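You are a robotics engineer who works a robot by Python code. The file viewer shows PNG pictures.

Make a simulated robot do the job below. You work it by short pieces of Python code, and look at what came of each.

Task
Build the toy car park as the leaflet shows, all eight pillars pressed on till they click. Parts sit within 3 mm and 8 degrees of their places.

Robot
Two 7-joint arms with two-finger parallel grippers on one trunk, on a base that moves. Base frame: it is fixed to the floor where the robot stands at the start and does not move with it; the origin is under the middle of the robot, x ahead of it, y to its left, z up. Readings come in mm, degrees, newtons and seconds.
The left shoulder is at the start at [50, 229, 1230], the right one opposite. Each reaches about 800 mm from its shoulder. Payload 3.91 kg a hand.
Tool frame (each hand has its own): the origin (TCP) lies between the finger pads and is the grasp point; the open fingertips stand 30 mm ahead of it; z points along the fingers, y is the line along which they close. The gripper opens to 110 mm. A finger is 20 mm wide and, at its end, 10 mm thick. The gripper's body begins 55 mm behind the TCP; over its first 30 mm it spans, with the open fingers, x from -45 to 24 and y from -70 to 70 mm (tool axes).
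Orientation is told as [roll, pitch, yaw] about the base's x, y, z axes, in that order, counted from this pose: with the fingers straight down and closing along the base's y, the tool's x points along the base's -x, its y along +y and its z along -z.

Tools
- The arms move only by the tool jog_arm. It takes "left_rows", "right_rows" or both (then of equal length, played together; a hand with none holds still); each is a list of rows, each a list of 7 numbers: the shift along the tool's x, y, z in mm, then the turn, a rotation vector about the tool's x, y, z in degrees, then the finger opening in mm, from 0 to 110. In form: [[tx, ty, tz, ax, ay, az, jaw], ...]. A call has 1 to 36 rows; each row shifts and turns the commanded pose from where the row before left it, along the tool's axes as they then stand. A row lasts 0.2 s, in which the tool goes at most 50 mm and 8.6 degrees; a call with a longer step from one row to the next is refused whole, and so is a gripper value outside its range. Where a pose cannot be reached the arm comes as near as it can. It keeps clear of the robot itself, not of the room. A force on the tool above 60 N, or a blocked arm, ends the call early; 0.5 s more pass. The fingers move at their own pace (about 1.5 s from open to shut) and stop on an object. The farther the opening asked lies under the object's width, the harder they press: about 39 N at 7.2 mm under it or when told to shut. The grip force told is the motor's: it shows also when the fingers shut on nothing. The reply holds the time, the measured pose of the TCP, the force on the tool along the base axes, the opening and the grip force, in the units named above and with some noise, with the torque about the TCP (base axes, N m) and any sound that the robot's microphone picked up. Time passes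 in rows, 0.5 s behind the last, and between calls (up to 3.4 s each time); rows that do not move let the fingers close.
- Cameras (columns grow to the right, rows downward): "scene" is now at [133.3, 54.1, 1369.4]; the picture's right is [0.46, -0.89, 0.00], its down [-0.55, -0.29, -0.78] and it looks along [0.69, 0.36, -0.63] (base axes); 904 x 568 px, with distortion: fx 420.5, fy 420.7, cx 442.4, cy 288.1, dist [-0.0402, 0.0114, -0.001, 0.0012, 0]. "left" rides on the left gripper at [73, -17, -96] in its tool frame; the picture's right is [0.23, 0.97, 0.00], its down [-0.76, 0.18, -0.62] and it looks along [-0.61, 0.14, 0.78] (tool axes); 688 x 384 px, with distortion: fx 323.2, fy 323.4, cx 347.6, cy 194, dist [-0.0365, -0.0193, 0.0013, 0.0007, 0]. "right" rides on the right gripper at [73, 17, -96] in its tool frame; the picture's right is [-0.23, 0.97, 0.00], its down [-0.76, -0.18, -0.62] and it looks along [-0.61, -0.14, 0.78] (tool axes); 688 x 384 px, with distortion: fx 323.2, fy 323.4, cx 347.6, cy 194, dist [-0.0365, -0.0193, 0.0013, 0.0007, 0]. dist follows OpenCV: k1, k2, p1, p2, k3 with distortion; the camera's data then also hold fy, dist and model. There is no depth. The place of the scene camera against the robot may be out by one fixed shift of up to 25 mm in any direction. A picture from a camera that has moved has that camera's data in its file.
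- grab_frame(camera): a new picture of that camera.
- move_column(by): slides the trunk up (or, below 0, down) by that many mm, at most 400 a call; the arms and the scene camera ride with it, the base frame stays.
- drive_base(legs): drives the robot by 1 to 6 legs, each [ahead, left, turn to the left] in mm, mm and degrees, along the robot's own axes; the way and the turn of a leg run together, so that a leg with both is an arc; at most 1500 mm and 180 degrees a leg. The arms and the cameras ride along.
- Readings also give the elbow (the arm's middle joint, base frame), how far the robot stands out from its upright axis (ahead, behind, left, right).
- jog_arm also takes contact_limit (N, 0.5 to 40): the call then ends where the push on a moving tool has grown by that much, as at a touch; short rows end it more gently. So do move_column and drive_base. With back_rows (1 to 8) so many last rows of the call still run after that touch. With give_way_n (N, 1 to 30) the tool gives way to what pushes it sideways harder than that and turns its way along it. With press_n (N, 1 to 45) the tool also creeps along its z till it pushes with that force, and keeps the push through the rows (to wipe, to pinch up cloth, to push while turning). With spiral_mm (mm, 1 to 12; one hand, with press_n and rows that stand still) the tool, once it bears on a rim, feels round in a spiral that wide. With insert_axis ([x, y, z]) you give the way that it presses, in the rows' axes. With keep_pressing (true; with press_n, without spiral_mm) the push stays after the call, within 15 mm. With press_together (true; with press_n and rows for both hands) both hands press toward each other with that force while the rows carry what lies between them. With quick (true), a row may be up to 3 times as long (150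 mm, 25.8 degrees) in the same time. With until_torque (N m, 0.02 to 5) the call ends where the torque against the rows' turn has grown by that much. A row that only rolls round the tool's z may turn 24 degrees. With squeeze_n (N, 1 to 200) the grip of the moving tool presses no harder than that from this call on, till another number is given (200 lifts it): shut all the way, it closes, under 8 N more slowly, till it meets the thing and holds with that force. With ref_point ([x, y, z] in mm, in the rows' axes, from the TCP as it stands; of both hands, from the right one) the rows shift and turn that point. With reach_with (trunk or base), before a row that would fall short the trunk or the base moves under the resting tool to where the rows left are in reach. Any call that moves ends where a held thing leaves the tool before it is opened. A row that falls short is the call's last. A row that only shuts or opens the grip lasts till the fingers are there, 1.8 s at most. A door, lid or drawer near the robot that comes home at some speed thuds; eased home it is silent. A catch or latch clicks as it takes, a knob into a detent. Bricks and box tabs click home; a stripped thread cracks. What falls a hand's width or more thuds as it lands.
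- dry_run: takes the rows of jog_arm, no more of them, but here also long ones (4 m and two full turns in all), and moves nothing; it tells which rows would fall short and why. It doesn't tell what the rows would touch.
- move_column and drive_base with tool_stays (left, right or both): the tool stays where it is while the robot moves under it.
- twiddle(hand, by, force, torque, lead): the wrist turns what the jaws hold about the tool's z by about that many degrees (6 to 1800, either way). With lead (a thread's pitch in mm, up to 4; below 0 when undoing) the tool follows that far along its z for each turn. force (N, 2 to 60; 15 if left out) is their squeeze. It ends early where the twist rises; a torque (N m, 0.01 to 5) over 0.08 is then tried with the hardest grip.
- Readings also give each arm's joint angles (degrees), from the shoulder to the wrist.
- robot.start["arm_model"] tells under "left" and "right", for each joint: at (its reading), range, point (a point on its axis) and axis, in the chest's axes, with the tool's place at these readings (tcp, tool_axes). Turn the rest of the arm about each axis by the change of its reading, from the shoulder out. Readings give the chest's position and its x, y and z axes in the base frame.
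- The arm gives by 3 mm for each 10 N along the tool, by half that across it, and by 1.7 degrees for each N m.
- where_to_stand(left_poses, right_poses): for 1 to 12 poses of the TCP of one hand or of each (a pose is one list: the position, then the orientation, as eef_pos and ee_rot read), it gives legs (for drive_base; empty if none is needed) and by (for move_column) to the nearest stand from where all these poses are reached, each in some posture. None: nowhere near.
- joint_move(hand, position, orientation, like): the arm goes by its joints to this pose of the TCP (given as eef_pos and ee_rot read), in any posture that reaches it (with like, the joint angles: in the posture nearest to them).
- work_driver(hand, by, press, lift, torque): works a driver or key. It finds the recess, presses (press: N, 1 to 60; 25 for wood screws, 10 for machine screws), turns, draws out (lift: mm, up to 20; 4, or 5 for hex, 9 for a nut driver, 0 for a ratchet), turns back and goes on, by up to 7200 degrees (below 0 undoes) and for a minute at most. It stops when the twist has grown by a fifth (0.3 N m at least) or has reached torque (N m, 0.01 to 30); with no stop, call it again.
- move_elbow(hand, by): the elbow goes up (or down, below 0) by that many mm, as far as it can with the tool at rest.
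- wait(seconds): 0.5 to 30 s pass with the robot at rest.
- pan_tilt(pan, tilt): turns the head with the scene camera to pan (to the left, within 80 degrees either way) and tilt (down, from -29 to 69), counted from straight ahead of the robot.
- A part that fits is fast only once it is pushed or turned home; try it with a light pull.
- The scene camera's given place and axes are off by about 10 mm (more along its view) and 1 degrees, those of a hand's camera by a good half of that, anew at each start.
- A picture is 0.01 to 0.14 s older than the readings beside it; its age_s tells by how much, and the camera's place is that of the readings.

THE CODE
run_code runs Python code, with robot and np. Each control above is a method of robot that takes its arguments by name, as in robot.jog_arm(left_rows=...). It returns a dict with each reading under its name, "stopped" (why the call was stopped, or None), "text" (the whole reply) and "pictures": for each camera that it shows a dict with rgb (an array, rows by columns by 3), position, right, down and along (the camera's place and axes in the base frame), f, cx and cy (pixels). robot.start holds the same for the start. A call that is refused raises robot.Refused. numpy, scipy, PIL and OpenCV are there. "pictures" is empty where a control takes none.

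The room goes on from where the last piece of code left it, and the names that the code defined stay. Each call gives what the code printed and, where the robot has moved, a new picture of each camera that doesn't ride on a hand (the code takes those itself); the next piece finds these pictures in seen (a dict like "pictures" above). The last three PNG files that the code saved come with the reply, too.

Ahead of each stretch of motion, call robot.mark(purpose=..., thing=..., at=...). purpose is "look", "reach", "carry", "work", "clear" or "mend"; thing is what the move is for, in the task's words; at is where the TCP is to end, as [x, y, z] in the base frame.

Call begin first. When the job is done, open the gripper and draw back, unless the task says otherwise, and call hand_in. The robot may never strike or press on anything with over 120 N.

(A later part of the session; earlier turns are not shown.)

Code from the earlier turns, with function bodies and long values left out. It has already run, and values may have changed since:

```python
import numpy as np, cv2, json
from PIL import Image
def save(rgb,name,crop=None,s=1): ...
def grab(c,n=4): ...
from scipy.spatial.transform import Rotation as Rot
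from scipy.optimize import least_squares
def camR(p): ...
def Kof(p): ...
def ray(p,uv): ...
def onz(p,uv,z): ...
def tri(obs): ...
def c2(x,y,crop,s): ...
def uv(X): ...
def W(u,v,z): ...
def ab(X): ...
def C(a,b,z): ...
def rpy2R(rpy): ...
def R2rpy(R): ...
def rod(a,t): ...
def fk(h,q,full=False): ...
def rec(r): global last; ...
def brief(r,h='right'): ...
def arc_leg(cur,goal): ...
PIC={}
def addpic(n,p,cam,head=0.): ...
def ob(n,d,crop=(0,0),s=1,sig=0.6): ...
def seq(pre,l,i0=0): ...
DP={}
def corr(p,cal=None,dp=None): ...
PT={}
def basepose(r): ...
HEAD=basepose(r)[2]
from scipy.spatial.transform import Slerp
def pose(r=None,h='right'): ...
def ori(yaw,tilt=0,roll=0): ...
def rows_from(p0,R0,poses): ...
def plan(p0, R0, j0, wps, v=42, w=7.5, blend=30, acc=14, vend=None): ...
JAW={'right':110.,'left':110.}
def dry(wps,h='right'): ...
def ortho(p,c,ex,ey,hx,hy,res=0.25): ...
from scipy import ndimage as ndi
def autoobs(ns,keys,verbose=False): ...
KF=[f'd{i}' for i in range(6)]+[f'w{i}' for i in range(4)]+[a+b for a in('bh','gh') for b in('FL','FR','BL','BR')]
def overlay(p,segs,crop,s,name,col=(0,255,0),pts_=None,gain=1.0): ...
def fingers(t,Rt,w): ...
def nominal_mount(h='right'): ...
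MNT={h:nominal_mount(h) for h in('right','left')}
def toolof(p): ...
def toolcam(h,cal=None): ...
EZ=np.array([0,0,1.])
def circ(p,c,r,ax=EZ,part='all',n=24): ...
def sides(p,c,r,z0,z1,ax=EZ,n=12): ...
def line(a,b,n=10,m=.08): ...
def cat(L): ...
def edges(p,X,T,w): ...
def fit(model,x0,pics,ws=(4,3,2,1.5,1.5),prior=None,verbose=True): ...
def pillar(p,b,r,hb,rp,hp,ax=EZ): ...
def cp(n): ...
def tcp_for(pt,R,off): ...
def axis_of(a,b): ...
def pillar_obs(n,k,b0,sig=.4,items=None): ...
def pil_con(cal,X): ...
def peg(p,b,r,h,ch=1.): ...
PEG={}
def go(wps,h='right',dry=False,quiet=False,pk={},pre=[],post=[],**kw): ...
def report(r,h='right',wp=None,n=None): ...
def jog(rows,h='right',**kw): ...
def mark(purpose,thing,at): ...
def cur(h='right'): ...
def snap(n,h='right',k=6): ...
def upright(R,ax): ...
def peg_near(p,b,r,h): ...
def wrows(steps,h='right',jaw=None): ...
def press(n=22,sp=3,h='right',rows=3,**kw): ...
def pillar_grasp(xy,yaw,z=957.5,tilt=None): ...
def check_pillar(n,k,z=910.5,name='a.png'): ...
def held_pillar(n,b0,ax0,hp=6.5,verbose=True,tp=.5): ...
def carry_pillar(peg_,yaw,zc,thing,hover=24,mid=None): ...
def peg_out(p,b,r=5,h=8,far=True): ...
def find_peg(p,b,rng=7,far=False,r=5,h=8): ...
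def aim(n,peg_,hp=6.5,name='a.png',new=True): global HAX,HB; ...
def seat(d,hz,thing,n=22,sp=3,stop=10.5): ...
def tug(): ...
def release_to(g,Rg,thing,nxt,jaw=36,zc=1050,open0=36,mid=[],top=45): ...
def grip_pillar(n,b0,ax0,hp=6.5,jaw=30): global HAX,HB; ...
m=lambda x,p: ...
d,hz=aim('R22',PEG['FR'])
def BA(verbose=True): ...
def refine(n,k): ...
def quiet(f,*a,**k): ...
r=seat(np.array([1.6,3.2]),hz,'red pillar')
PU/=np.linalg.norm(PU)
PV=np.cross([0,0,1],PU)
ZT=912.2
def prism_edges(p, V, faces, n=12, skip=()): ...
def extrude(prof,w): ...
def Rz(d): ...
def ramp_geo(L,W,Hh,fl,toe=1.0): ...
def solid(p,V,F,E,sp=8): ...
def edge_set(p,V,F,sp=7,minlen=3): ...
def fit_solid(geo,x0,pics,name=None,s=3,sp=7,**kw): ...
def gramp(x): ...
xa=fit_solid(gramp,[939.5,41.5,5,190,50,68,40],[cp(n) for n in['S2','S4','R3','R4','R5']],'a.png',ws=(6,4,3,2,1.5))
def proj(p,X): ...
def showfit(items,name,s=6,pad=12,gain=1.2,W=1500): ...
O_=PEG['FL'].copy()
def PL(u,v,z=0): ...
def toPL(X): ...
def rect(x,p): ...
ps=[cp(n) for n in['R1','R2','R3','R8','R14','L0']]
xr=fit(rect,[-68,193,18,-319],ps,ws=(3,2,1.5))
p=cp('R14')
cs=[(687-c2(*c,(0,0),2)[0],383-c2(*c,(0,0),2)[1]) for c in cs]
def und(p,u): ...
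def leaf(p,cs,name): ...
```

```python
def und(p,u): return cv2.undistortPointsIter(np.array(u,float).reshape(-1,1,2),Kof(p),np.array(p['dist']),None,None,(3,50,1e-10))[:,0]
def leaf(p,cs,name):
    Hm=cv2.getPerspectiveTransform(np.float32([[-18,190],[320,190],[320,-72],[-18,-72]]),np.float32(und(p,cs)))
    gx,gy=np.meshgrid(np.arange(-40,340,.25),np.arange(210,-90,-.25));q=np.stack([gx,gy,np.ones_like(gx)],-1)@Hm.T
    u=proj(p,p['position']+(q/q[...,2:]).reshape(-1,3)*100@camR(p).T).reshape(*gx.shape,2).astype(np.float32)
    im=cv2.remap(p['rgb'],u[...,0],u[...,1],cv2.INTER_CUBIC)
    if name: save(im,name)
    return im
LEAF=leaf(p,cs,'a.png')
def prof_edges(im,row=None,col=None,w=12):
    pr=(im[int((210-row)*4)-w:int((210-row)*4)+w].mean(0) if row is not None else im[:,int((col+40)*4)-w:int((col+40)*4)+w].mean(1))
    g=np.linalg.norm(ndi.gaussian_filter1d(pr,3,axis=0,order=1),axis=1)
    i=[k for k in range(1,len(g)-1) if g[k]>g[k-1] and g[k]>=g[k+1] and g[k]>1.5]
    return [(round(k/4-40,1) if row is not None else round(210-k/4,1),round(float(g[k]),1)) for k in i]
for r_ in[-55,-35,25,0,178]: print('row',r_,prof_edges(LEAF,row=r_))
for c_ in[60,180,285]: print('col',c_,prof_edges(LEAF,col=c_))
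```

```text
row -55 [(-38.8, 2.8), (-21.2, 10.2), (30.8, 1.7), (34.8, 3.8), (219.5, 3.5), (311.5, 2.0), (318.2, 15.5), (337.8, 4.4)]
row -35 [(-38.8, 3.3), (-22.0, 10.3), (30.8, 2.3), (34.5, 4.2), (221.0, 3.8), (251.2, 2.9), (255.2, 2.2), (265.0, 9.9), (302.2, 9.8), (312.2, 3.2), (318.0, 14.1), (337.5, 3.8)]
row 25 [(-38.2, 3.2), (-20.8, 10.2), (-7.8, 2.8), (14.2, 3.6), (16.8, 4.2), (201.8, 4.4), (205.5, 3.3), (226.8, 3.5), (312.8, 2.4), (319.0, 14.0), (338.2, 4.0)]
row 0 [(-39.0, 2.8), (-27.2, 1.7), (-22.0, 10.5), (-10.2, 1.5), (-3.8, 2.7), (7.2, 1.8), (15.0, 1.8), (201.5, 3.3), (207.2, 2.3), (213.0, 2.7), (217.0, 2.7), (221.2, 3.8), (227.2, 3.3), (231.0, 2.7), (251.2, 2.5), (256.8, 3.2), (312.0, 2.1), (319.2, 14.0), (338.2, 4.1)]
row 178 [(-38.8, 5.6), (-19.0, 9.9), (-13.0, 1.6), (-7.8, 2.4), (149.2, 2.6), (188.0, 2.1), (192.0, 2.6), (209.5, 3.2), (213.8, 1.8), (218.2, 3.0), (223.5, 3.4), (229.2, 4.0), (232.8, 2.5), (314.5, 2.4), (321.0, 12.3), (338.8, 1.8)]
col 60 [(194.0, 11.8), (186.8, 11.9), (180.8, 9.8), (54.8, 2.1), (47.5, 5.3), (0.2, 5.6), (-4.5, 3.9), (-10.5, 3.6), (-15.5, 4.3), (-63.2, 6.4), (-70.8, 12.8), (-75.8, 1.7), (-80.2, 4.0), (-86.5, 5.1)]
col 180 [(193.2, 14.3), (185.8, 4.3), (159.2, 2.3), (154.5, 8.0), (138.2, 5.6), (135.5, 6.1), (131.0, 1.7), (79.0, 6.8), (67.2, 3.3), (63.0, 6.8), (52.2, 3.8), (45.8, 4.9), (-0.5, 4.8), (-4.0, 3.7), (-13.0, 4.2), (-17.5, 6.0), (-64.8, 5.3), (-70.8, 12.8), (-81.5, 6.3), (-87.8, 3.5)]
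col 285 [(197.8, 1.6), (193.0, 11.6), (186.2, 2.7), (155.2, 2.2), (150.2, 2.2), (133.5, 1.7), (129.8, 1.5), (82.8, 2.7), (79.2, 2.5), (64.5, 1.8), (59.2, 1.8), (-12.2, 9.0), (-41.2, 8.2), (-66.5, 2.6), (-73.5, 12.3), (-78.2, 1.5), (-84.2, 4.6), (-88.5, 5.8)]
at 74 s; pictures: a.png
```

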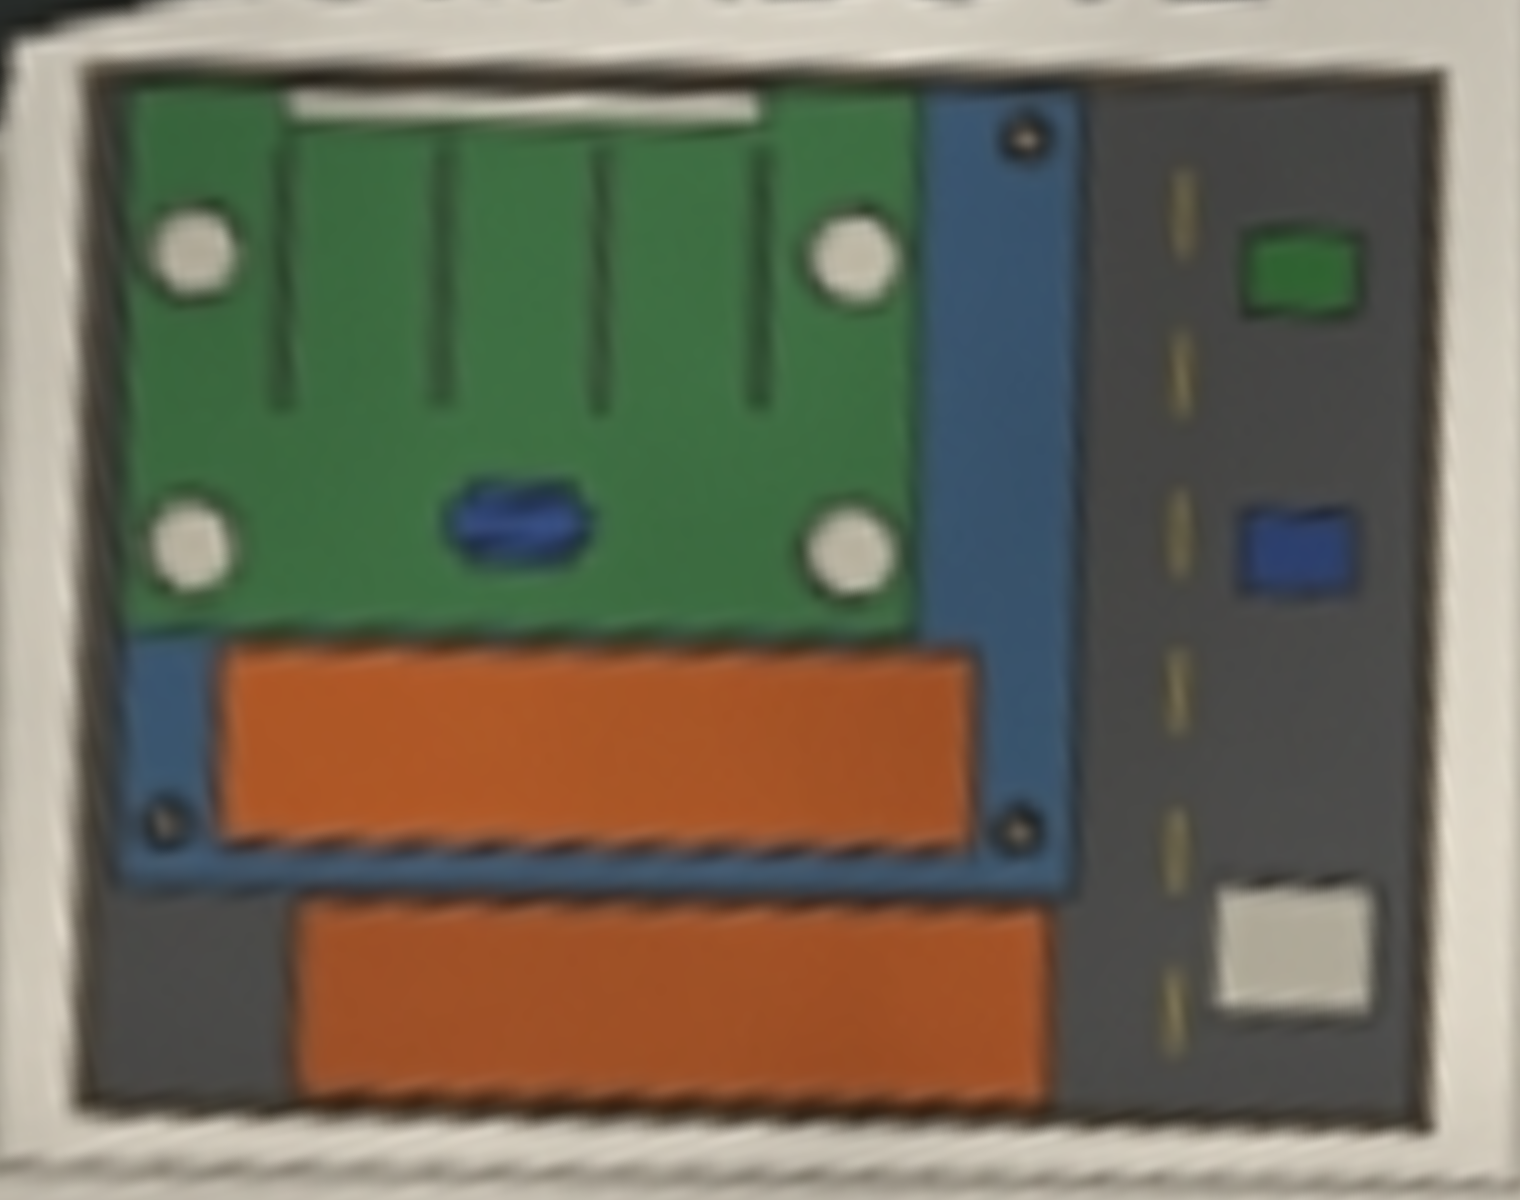

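```python
RAMP=[189.5,50,68.3,48.5]
def ramp_pt(x,s,z): return np.array([x[0],x[1],ZT])+Rz(x[2])@np.array([-s,0,z])
g=ramp_pt(xa,66,56);Rg=ori(xa[2],0);print(g)
t,Rt=cur()
dry([(np.array([t[0],t[1],1055]),Rt,36),(g+[-25,0,85],Rg,72),(g,Rg,72),(g+[0,0,110],Rg,72),(PL(-44.5,-157,150),ori(-63,0),72),(PL(-44.5,-157,56),ori(-63,0),72)])
mark('clear','red pillar',[t[0],t[1],1055]);jog([[0,0,0,0,0,0,36]])
mark('reach','ramp',g)
go([(np.array([t[0],t[1],1058]),Rt,36),(g+[-12,3,85],Rg,74)],pk=dict(v=44,blend=25,vend=8))
p=snap('R23');save(p['rgb'],'a.png',None,2)
```

```text
[874.1  35.5 968.2]
every row is in reach
t 75.4 stop None | pos [606.7, 181.7, 982.6] rot [0.0, -20.2, 42.3] F [0.1, 0.0, 0.2] T [0.02, 0.03, -0.01] w 35.7 g 0.1 q [61.3, 80.7, -76.7, 136.8, -124.6, 81.1, -93.9] elb [715.4, -116.3, 1205.0]
  cam-tool [606.4 182.4 982.3] [  0.  -20.3  42.4]
t 78.3 stop None | pos [861.1, 36.0, 1052.3] rot [-0.5, 0.2, 4.4] F [-0.2, -0.3, 0.2] T [0.01, -0.02, 0.03] w 73.6 g 0.1 q [66.2, 100.4, -68.4, 88.7, -85.8, 88.7, -126.2] elb [689.6, -205.9, 1250.0]
  cam-tool [ 860.8   36.3 1052.8] [-0.4  0.2  4.4] rows 13 err [-1.3 -2.3 -0.4] [-0.5  0.1 -0. ]
at 78 s; pictures: scene, a.png
```

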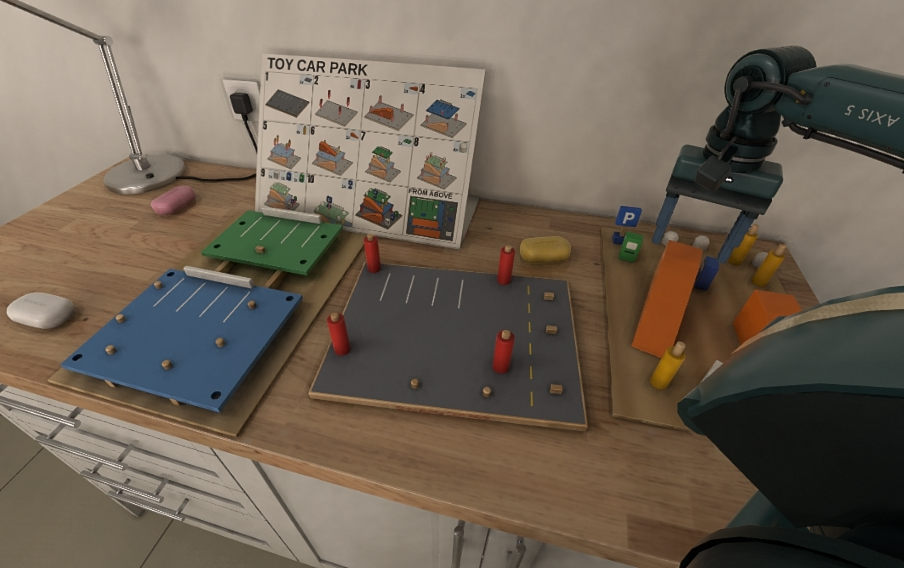

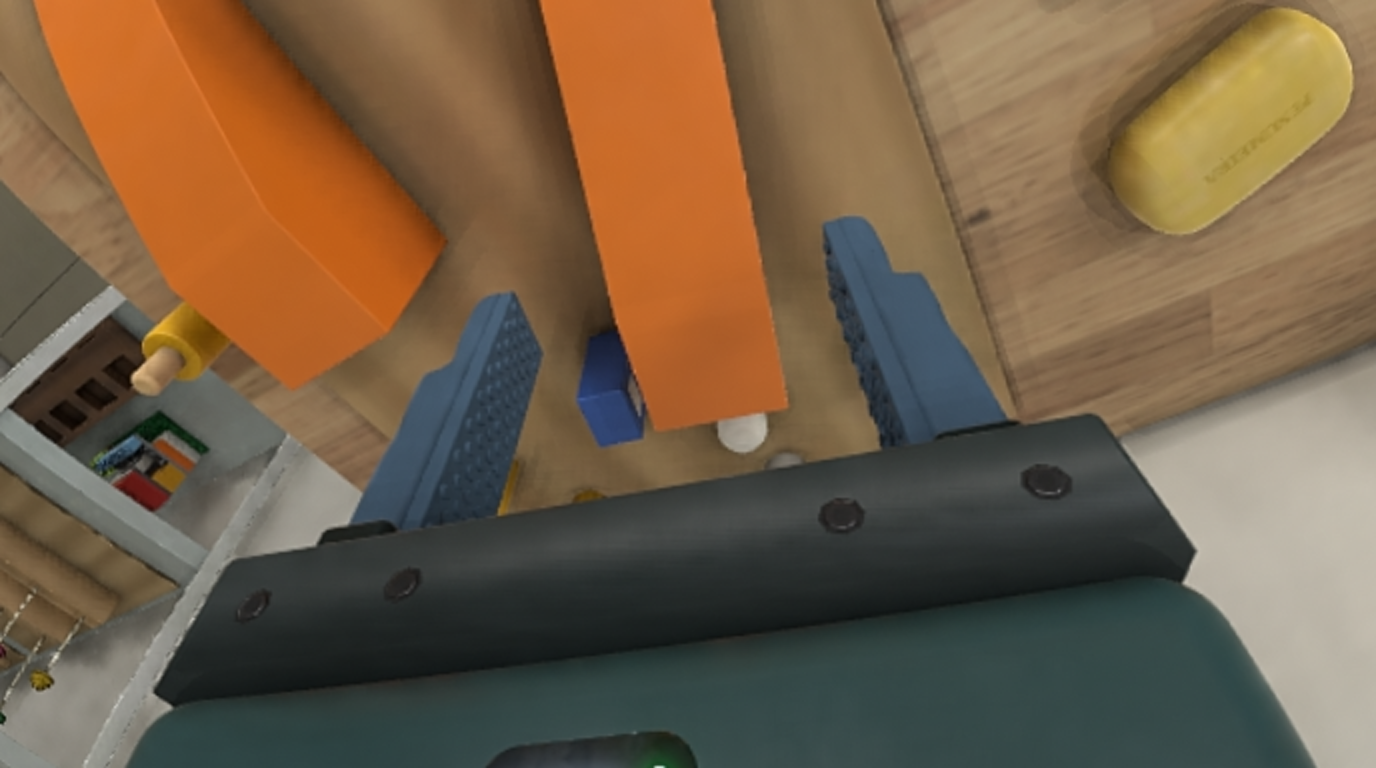

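```python
def gramp3(x):
    V,F=ramp_geo(*RAMP);return V@Rz(x[2]).T+[x[0],x[1],x[3]],F
x=fit_solid(gramp3,[*xa[:3],ZT],[cp('R23')],'a.png',s=2,sp=4,ws=(6,4,3,2,1.5),prior=[5,5,2,1])
xb2=fit_solid(gramp3,[*xb[:3],ZT],[cp('R23')],'b.png',s=2,sp=4,ws=(6,4,3,2,1.5),prior=[5,5,2,1])
xA=x.copy();g=ramp_pt(x,66,56)+[0,0,x[3]-ZT];Rg=ori(x[2],0)
go([(g+[0,0,45],Rg,74),(g,Rg,74)],pk=dict(v=28,acc=10,vend=6))
snap('R24');p=cp('R24')
x=fit_solid(gramp3,xA,[p],'c.png',s=2,sp=3,ws=(6,4,3,2,1.5),prior=[1,5,2,1])
t,Rt=toolof(PIC['R24']);print('grip pt in tool',Rt.T@(ramp_pt(x,66,56)+[0,0,x[3]-ZT]-t),'yaw diff',x[2]-R2rpy(Rt)[2])
```

```text
[939.61  39.22   4.42 912.82] +- [0.21 0.08 0.05 0.22] [('R23', 83, 138)]
Traceback (most recent call last):
  File "code48", line 4, in <module>
    xb2=fit_solid(gramp3,[*xb[:3],ZT],[cp('R23')],'b.png',s=2,sp=4,ws=(6,4,3,2,1.5),prior=[5,5,2,1])
                           ^^
NameError: name 'xb' is not defined
at 78 s; pictures: a.png
```

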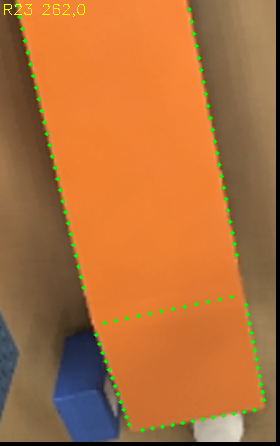

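```python
xb=np.array([893.65,-86.77,21.42])
xb2=fit_solid(gramp3,[*xb[:3],ZT],[cp('R23')],'b.png',s=2,sp=4,ws=(6,4,3,2,1.5),prior=[5,5,2,1])
xA=x.copy();g=ramp_pt(x,66,56)+[0,0,x[3]-ZT];Rg=ori(x[2],0)
go([(g+[0,0,45],Rg,74),(g,Rg,74)],pk=dict(v=28,acc=10,vend=6))
snap('R24');p=cp('R24')
x=fit_solid(gramp3,xA,[p],'c.png',s=2,sp=3,ws=(6,4,3,2,1.5),prior=[1,5,2,1])
t,Rt=toolof(PIC['R24']);print('grip pt in tool',Rt.T@(ramp_pt(x,66,56)+[0,0,x[3]-ZT]-t),'yaw diff',x[2]-R2rpy(Rt)[2])
```

```text
[893.03 -88.28  21.56 912.46] +- [0.12 0.17 0.1  0.19] [('R23', 100, 202)]
t 80.0 stop None | pos [873.9, 33.7, 968.9] rot [0.2, -0.1, 4.5] F [-0.2, 0.5, 0.0] T [0.02, 0.0, 0.03] w 73.6 g 0.0 q [59.7, 97.5, -77.1, 84.1, -84.2, 73.1, -129.0] elb [695.9, -194.0, 1243.3]
  cam-tool [873.6  34.1 969.4] [ 0.2 -0.1  4.5] rows 7 err [-0.2 -0.   0.6] [ 0.3 -0.1  0.1]
[942.26  39.47   4.41 914.04] +- [0.1  0.1  0.06 0.09] [('R24', 75, 184)]
grip pt in tool [-2.9  0.1 -0.6] yaw diff -0.09157284159259582
at 80 s; pictures: scene, b.png, c.png
```

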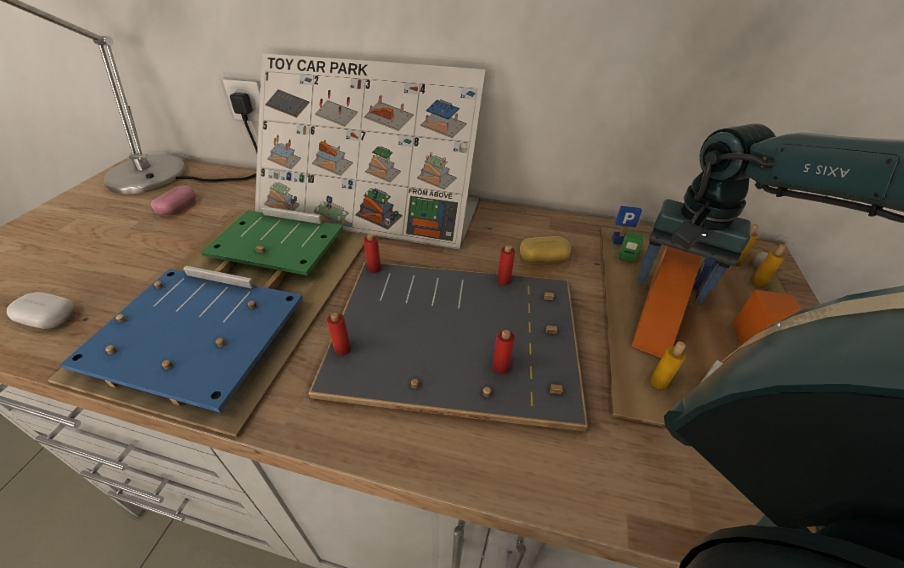

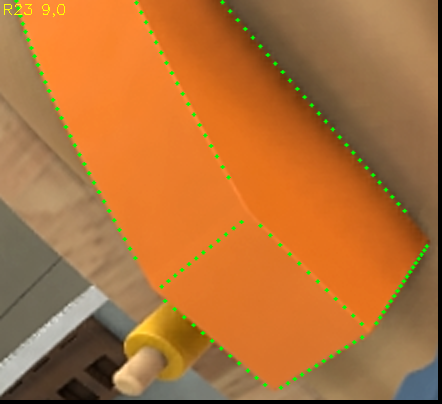

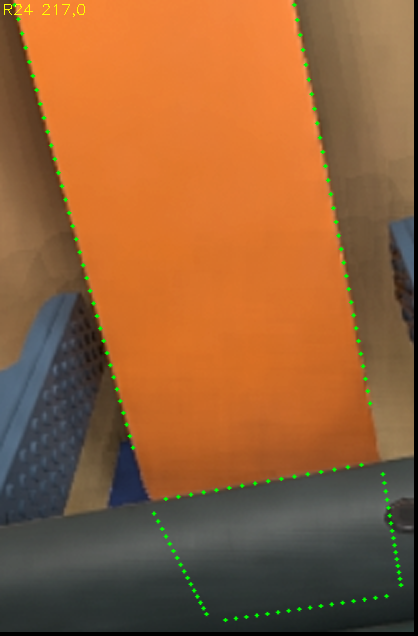

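```python
BODY=np.zeros((384,688),np.uint8);cv2.fillPoly(BODY,[np.int32([[113,275],[551,202],[604,272],[660,384],[60,384],[72,345]])],1);BODY=BODY>0
def snap(n,h='right',k=6):
    p=grab(h,k);addpic(n,p,h,HEAD)
    if h=='right': p['mask']=BODY
    if h!='scene':
        p['tool']=pose(None,h);p['raw']=(p['position'].copy(),camR(p))
        t,Rt=cur(h);o,Rm=MNT[h];p['position']=t+Rt@o;p['right'],p['down'],p['along']=(Rt@Rm).T
    return p
for p in PIC.values():
    if p['cam']=='right': p['mask']=BODY
x=fit_solid(gramp3,xA,[cp('R24')],None,sp=3,ws=(4,3,2,1.5),prior=[1,5,2,1])
jog([[0,0,0,0,0,0,0]]);t,Rt=cur()
# ramp frame in the tool
RH_t=Rt.T@(np.array([x[0],x[1],x[3]])-t);RH_R=Rt.T@Rz(x[2]);RH_t[1]=0;print(RH_t)
yawP=np.degrees(np.arctan2(PU[1],PU[0]));print(yawP)
def place_pose(org,yaw,H_t,H_R):
    R=Rz(yaw)@H_R.T;return np.array(org)-R@H_t,R
gp,Rp=place_pose(PL(-44.5,-223.1,0),yawP-90,RH_t,RH_R);print(gp,R2rpy(Rp))
mark('carry','ramp',gp)
go([(t+[0,0,108],Rt,0),(np.array([gp[0],gp[1],t[2]+108])-PU*4,Rp,0),(gp+[0,0,22]-PU*1,Rp,0)],pk=dict(v=40,w=6.5,blend=24,vend=6))
p=snap('R25');save(p['rgb'],'a.png',None,2);S7=snap('S7','scene',8);save(S7['rgb'],'b.png',(300,250,620,450),4)
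```

```text
[939.81  39.42   4.49 912.94] +- [0.39 0.12 0.06 0.2 ] [('R24', 60, 184)]
t 81.2 stop None | pos [873.8, 34.0, 968.9] rot [0.1, -0.1, 4.5] F [0.1, 0.2, 0.3] T [-0.04, 0.0, -0.03] w 49.7 g 38.8 q [59.7, 97.4, -77.1, 84.1, -84.3, 73.2, -128.9] elb [695.9, -194.0, 1243.3]
  cam-tool [873.5  34.4 969.4] [ 0.2 -0.1  4.5]
[-66.3   0.   56.6]
26.97679275619607
[540.6 214.9 976.5] [  0.2  -0.1 -63. ]
t 85.5 stop None | pos [540.1, 215.7, 998.9] rot [0.5, -0.2, -63.4] F [-1.4, -0.4, -2.4] T [0.0, 0.01, -0.01] w 49.7 g 39.2 q [67.5, 64.0, -72.3, 125.9, -99.9, 93.6, 12.6] elb [714.3, -28.2, 1173.6]
  cam-tool [539.9 215.9 998.5] [  0.5  -0.1 -63.3] rows 20 err [ 0.2  1.5 -0. ] [ 0.2 -0.3 -0.3]
at 86 s; pictures: scene, a.png, b.png
```

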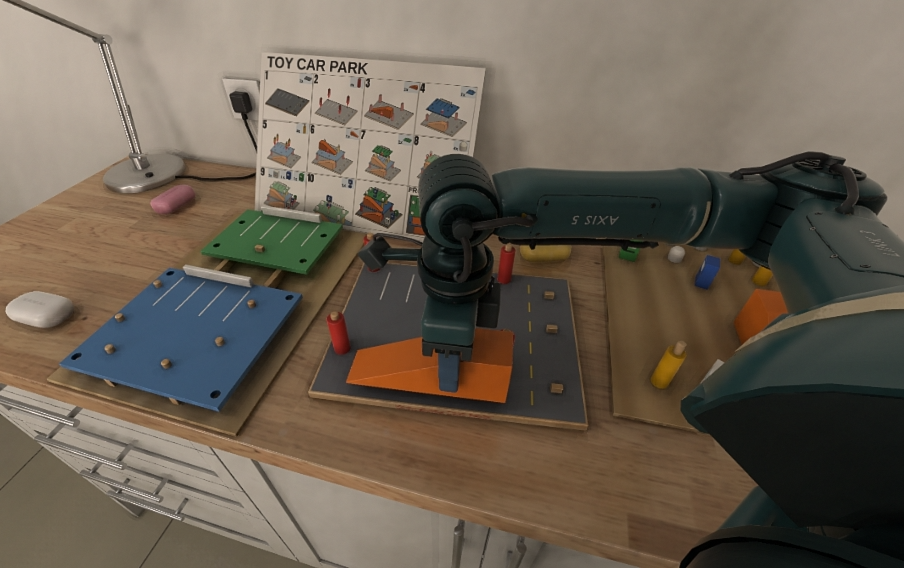

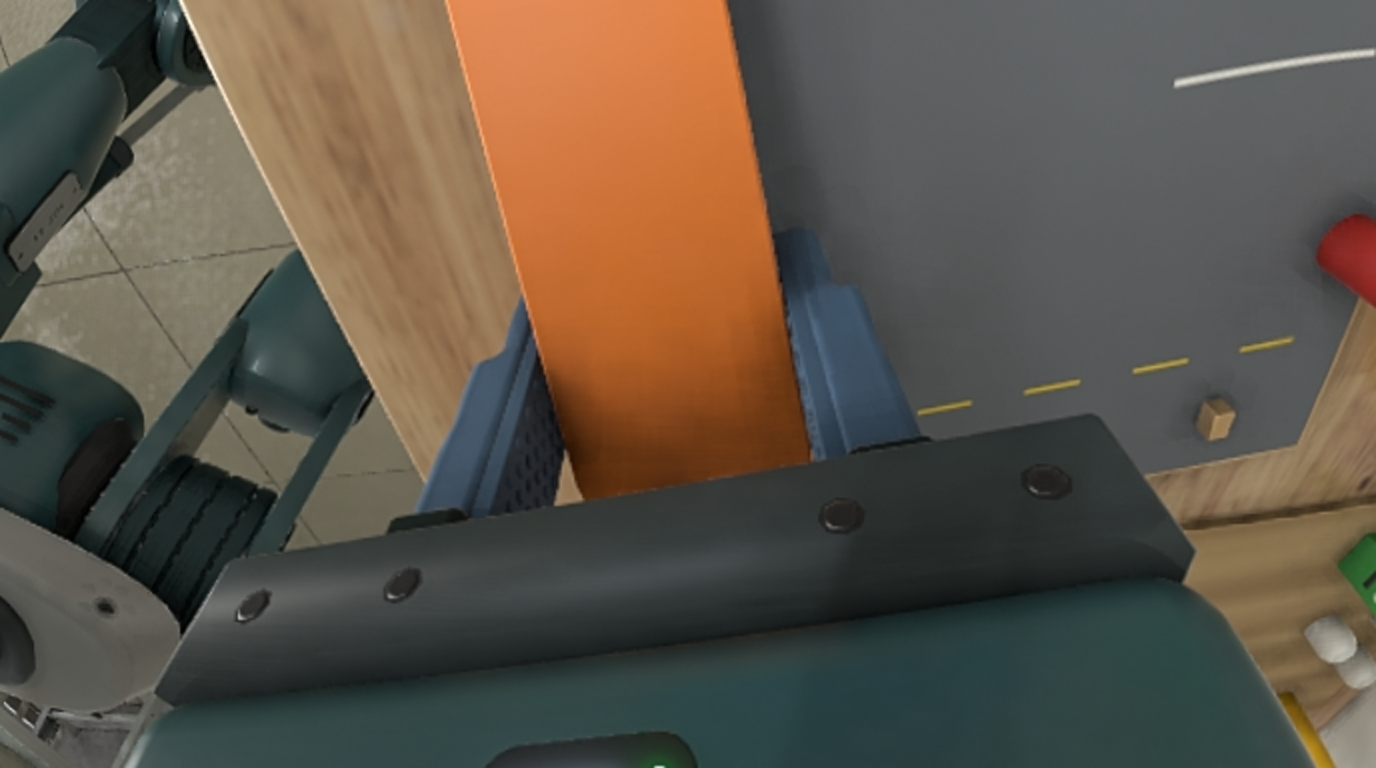

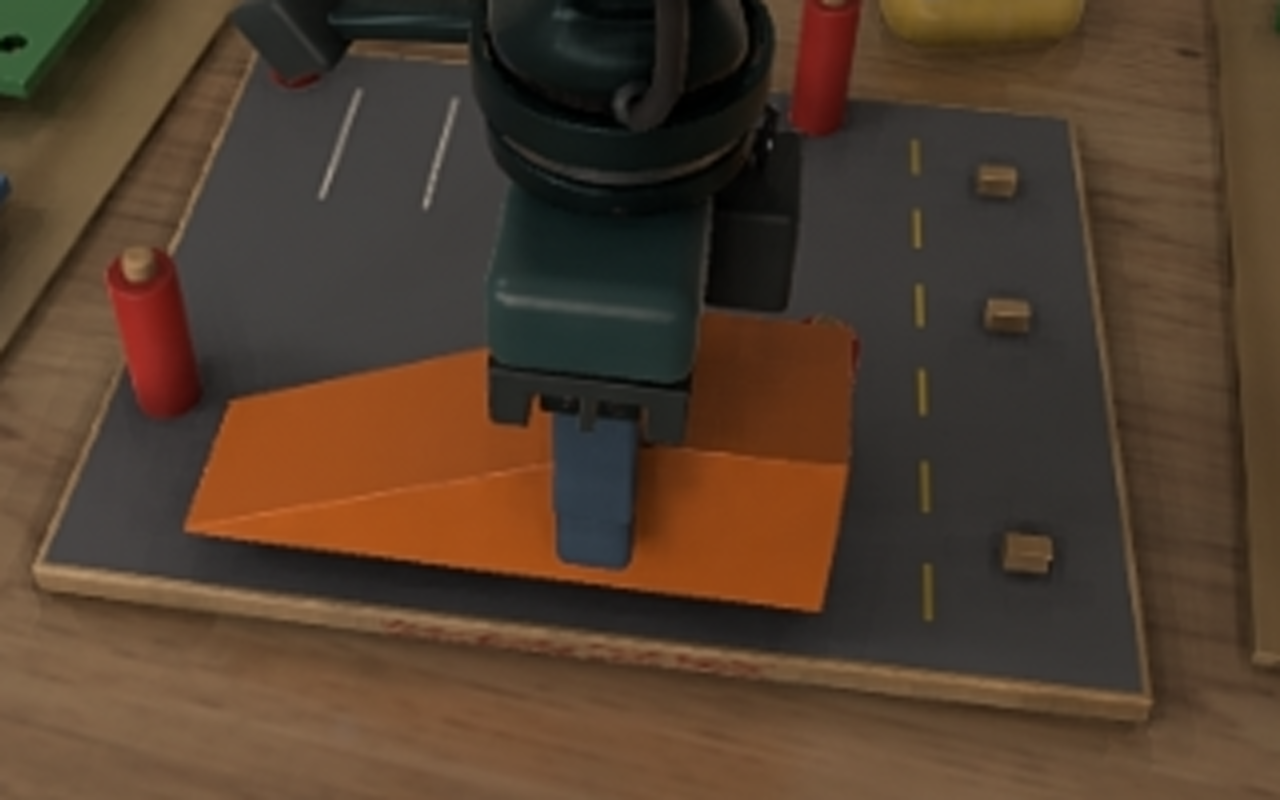

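```python
def localize(n,keys,pri=(.1,.1,.1,1.2,1.2,1.2),extra=None,verbose=True):
    DP[n]=DP.get(n,np.zeros(6))
    for it in range(2):
        o={k:refine(n,k) for k in keys};o={k:v[0] for k,v in o.items() if v is not None}
        X=np.array([PT[k] for k in o]).reshape(-1,3);u=np.array(list(o.values())).reshape(-1,2)
        E=None
        if extra: 
            p=cp(n);XE,TE=extra(p);E=edges(p,XE,TE,3 if it==0 else 1.5)
        def f(d):
            p=corr(PIC[n],dp=d);r=[d/np.array(pri)]
            if len(X): r.append(((proj(p,X)-u)/.25).ravel())
            if E is not None:
                e=((proj(p,XE)-E[0])*E[1]).sum(1)*E[2]/.4;r.append(.5*np.sign(e)*1.5*np.sqrt(np.log1p((e/1.5)**2)))
            return np.concatenate(r)
        s=least_squares(f,DP[n]);DP[n]=s.x
    if verbose:
        with np.printoptions(precision=2): print(n,list(o),'dp',s.x,'+-',np.sqrt(np.diag(np.linalg.inv(s.jac.T@s.jac))),'res',np.abs(proj(cp(n),X)-u).max() if len(X) else None)
def truetool(n):
    t,Rt=toolof(PIC[n]);d=DP.get(n,np.zeros(6));Q=Rot.from_rotvec(np.radians(d[:3])).as_matrix();c=PIC[n]['position']
    return c+d[3:]+Q@(t-c),Q@Rt
KD=[f'd{i}' for i in range(6)]
def pil_edges(keys): return lambda p:cat([cat([sides(p,PEG[k],11,2,58),circ(p,PEG[k],11,EZ,'near',24)]) for k in keys])
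localize('R25',KD,extra=pil_edges(['BR']));localize('S7',KD+KF[10:],pri=(.15,.15,.15,3,3,3),extra=pil_edges(['FL','BR']))
def R6(x): return Rz(x[3])@Rot.from_euler('xy',x[4:6],degrees=True).as_matrix()
def gramp6(x):
    V,F=ramp_geo(*RAMP);return V@R6(x).T+x[:3],F
t,Rt=truetool('R25');o=t+Rt@RH_t;Rr=Rt@RH_R;e=Rot.from_matrix(Rr).as_euler('xyz',degrees=True)
print('by hand',toPL(o),e[2]-yawP,e[:2])
x0=[*o,e[2],e[0],e[1]]
x=fit_solid(gramp6,x0,[cp('R25'),cp('S7')],'a.png',s=3,sp=3,ws=(4,3,2,1.5),prior=[3,3,1.5,.5,.3,1])
print('fit',toPL(x[:3]),x[3]-yawP,x[4:])
for s_ in(22.9,113.6): print(toPL(x[:3]+R6(x)@[-s_,0,0]))
```

```text
R25 ['d2', 'd3', 'd4', 'd5'] dp [ 0.04 -0.02 -0.01 -0.54  0.81  0.06] +- [0.09 0.08 0.08 0.4  0.49 0.48] res 0.25964931032888217
S7 ['d0', 'd1', 'd2', 'd3', 'd4', 'd5', 'bhFL', 'bhFR', 'bhBL', 'bhBR', 'ghFL', 'ghFR', 'ghBL', 'ghBR'] dp [ 0.12  0.   -0.15 -0.77 -2.65 -0.25] +- [0.05 0.06 0.04 0.62 0.47 0.53] res 0.6440032456341669
by hand [ -44.8 -220.8   21.9] -90.33295534743978 [0.3 0. ]
[568.13 157.43 941.82 -63.76  -0.33   0.58] +- [0.14 0.12 0.14 0.07 0.11 0.07] [('R25', 59, 184), ('S7', 198, 269)]
fit [ -46.2 -220.3   21.8] -90.73234164700561 [-0.3  0.6]
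[ -46.  -197.4   22. ]
[ -44.8 -106.7   22.9]
at 86 s; pictures: a.png
```

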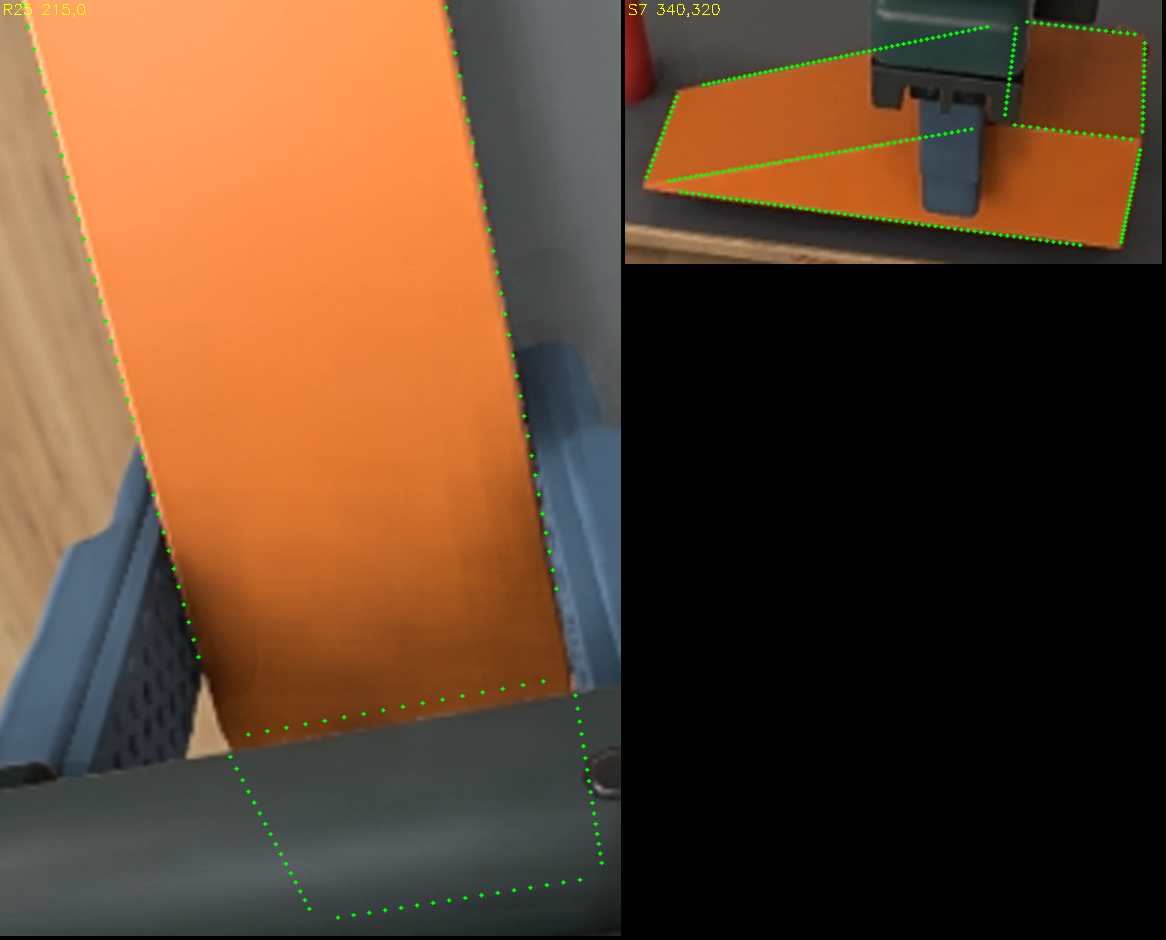

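```python
def nudge(dp_,dyaw=0,dz=0,Q=None,n=3):
    t,Rt=cur();Q=Rz(dyaw) if Q is None else Q;R1_=Q@Rt;tg=t+np.array([dp_[0],dp_[1],-dz])
    sl=Slerp([0,1],Rot.from_matrix(np.array([Rt,R1_])));fr={3:[(.65,.35),(1,.75),(1,1)],4:[(.5,.2),(.9,.55),(1,.85),(1,1)]}[n]
    ps=[(np.array([*(t+(tg-t)*a)[:2],t[2]-dz*b]),sl(a).as_matrix(),JAW['right']) for a,b in fr]
    return jog(rows_from(t,Rt,ps))
mark('work','ramp',gp)
nudge(PU*.6-PV*2.5,.6,11)
r=press(18,4);t,Rt=cur();print(toPL(t+Rt@RH_t))
p=snap('R26');S8=snap('S8','scene',8);save(S8['rgb'],'b.png',(300,250,620,450),4)
```

```text
t 86.4 stop None | pos [541.0, 215.9, 988.4] rot [0.5, -0.1, -62.8] F [-0.6, 0.6, -3.0] T [-0.03, 0.0, -0.04] w 49.7 g 39.0 q [66.2, 64.3, -73.1, 125.7, -101.4, 92.2, 11.6] elb [713.9, -31.0, 1172.1]
  cam-tool [541.5 215.3 988.3] [  0.4  -0.1 -62.8]
t 90.5 stop stopped in row 3 (right hand): it sank and bears again, or is held from two sides; the commanded pose is now the measured one | pos [542.5, 213.9, 976.7] rot [0.1, -0.1, -62.8] F [-2.6, -2.0, 0.8] T [0.01, 0.03, -0.04] w 49.7 g 38.5 q [64.6, 64.7, -73.4, 125.3, -102.5, 90.8, 10.9] elb [713.0, -37.1, 1171.2]
  cam-tool [543.2 214.1 977.2] [  0.1  -0.1 -62.7]
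   ['the right tool went since the first touch: [0.8, -1.3, -7.8]', 'stopped in row 3 (right hand): it sank and bears again, or is held from two sides; the commanded pose is now the measured one']
[ -42.4 -224.9    0.7]
at 90 s; pictures: scene, b.png
```

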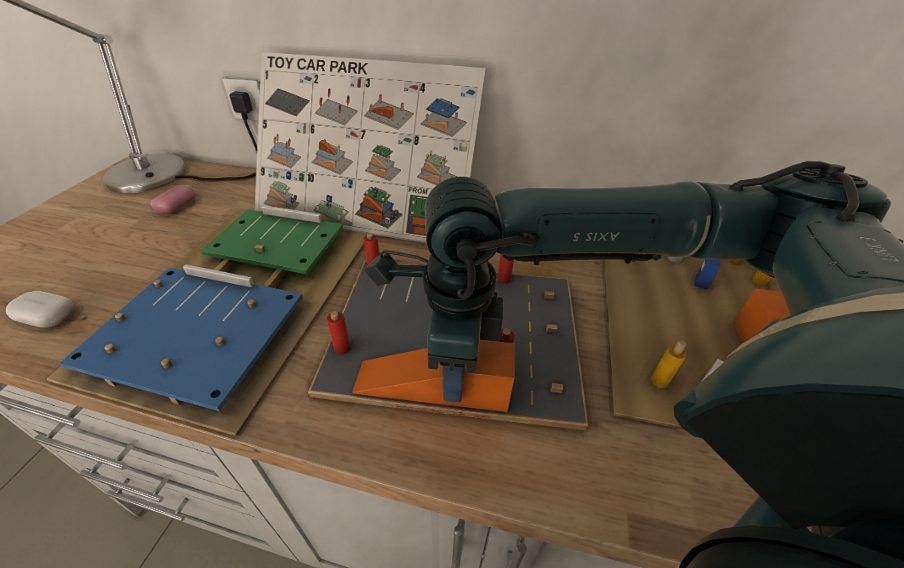

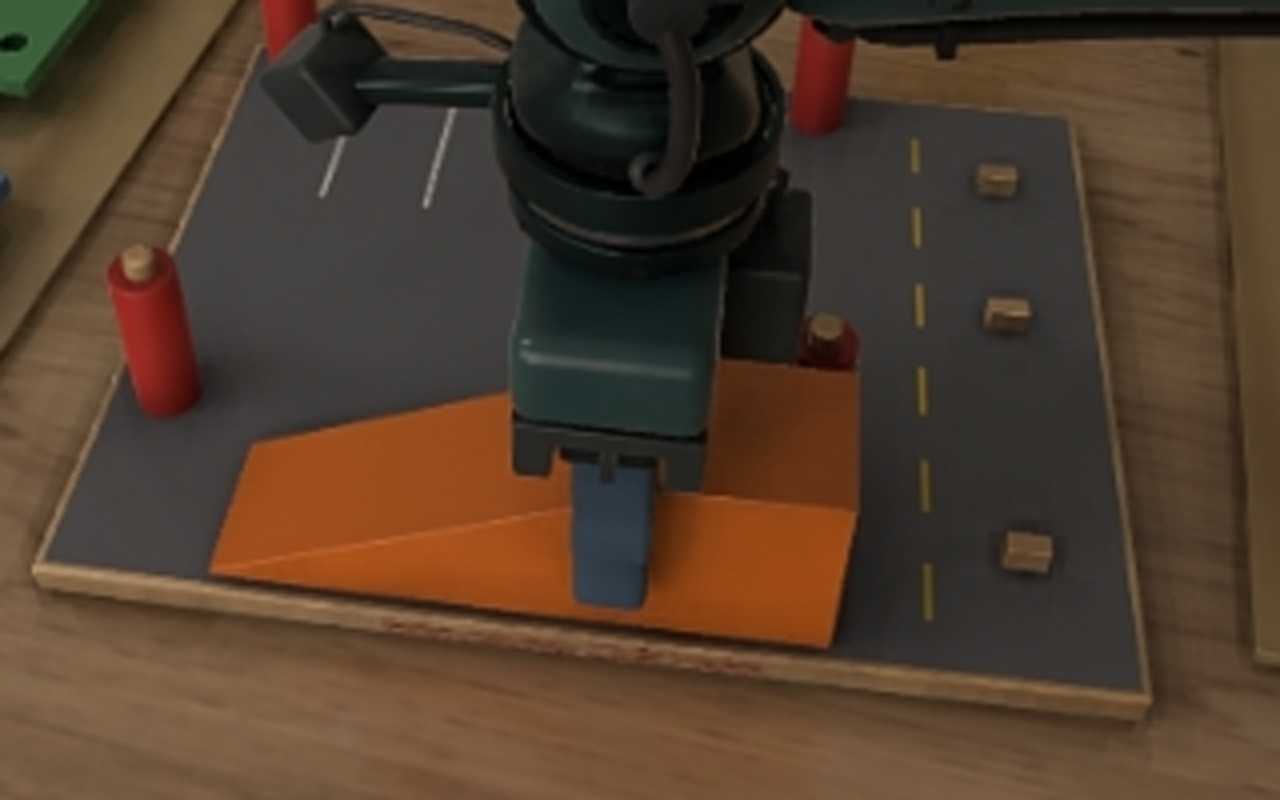

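```python
localize('R26',KD,extra=pil_edges(['BR']));localize('S8',KD+KF[10:],pri=(.15,.15,.15,3,3,3),extra=pil_edges(['FL','BR']))
t,Rt=truetool('R26');o=t+Rt@RH_t;e=Rot.from_matrix(Rt@RH_R).as_euler('xyz',degrees=True);print('by hand',toPL(o),e[2]-yawP)
x=fit_solid(gramp6,[*o,e[2],e[0],e[1]],[cp('R26'),cp('S8')],None,s=3,sp=3,ws=(4,3,2,1.5),prior=[3,3,1.5,.5,.3,1])
print('fit',toPL(x[:3]),x[3]-yawP,x[4:]);RAMP1=x.copy()
def frame(pre):
    P4=np.array([PT[pre+k] for k in('FL','FR','BL','BR')]);u=(P4[2]+P4[3]-P4[0]-P4[1])/2;v=(P4[0]+P4[2]-P4[1]-P4[3])/2
    a=np.degrees(np.arctan2(u[1],u[0]))*.4+.6*(np.degrees(np.arctan2(v[1],v[0]))-90);print(pre,P4.mean(0),a,np.linalg.norm(u),np.linalg.norm(v));return P4.mean(0),a
BC,BY=frame('bh');GC,GY=frame('gh')
def box(u0,u1,v0,v1,z0,z1):
    V,F=extrude([(u0,z0),(u1,z0),(u1,z1),(u0,z1)],abs(v1-v0));V[:,1]+=(v0+v1)/2;return V,F
def gb(c,yaw): 
    def g(x): V,F=box(*x);return V@Rz(yaw).T+c,F
    return g
ps=[cp(n) for n in['L0','L1','R1','R2','R17','S0','S4']]
xbd=fit_solid(gb(BC,BY),[-100,100,-120,120,-8,0],ps,'a.png',s=2,sp=7,ws=(4,3,2,1.5),prior=[5,5,5,5,3,.3])
ps=[cp(n) for n in['L1','R14','S0','S1','S4']]
xgd=fit_solid(gb(GC,GY),[-56,80,-100,100,-8,0],ps,'b.png',s=2,sp=7,ws=(4,3,2,1.5),prior=[5,5,5,5,3,.3])
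```

```text
R26 ['d4', 'd5'] dp [-0.01  0.01 -0.04 -0.64 -0.89 -0.29] +- [0.1  0.09 0.09 0.74 0.53 0.65] res 0.07308248332665812
S8 ['d0', 'd1', 'd2', 'd3', 'd4', 'd5', 'bhFL', 'bhFR', 'bhBL', 'bhBR', 'ghFL', 'ghFR', 'ghBL', 'ghBR'] dp [ 0.11  0.03 -0.14 -0.35 -2.48 -0.24] +- [0.05 0.06 0.04 0.63 0.48 0.53] res 0.5695476739427363
by hand [ -43.5 -225.4    0.4] -89.79021595357345
[571.59 154.11 920.28 -63.16  -0.52   0.63] +- [0.14 0.12 0.14 0.07 0.11 0.07] [('R26', 59, 184), ('S8', 213, 269)]
fit [ -44.7 -224.8    0.2] -90.1355673842544 [-0.5  0.6]
bh [408.3 570.4 935.1] 19.916739245485516 175.32267172489958 215.45147798505715
gh [605.1 640.1 935.8] 20.02571558228479 74.56041451471012 166.82193568966917
[-103.38   99.9  -122.04  118.98   -7.65    0.28] +- [0.06 0.12 0.07 0.14 0.1  0.09] [('L0', 122, 192), ('L1', 119, 192), ('R1', 92, 192), ('R2', 54, 192), ('R17', 80, 156), ('S0', 173, 192), ('S4', 168, 192)]
[ -59.43   72.53 -100.52   99.88   -0.03    0.02] +- [0.05 0.17 0.08 0.16 0.09 0.09] [('L1', 134, 147), ('R14', 123, 147), ('S0', 140, 147), ('S1', 131, 147), ('S4', 139, 147)]
at 90 s; pictures: a.png, b.png
```

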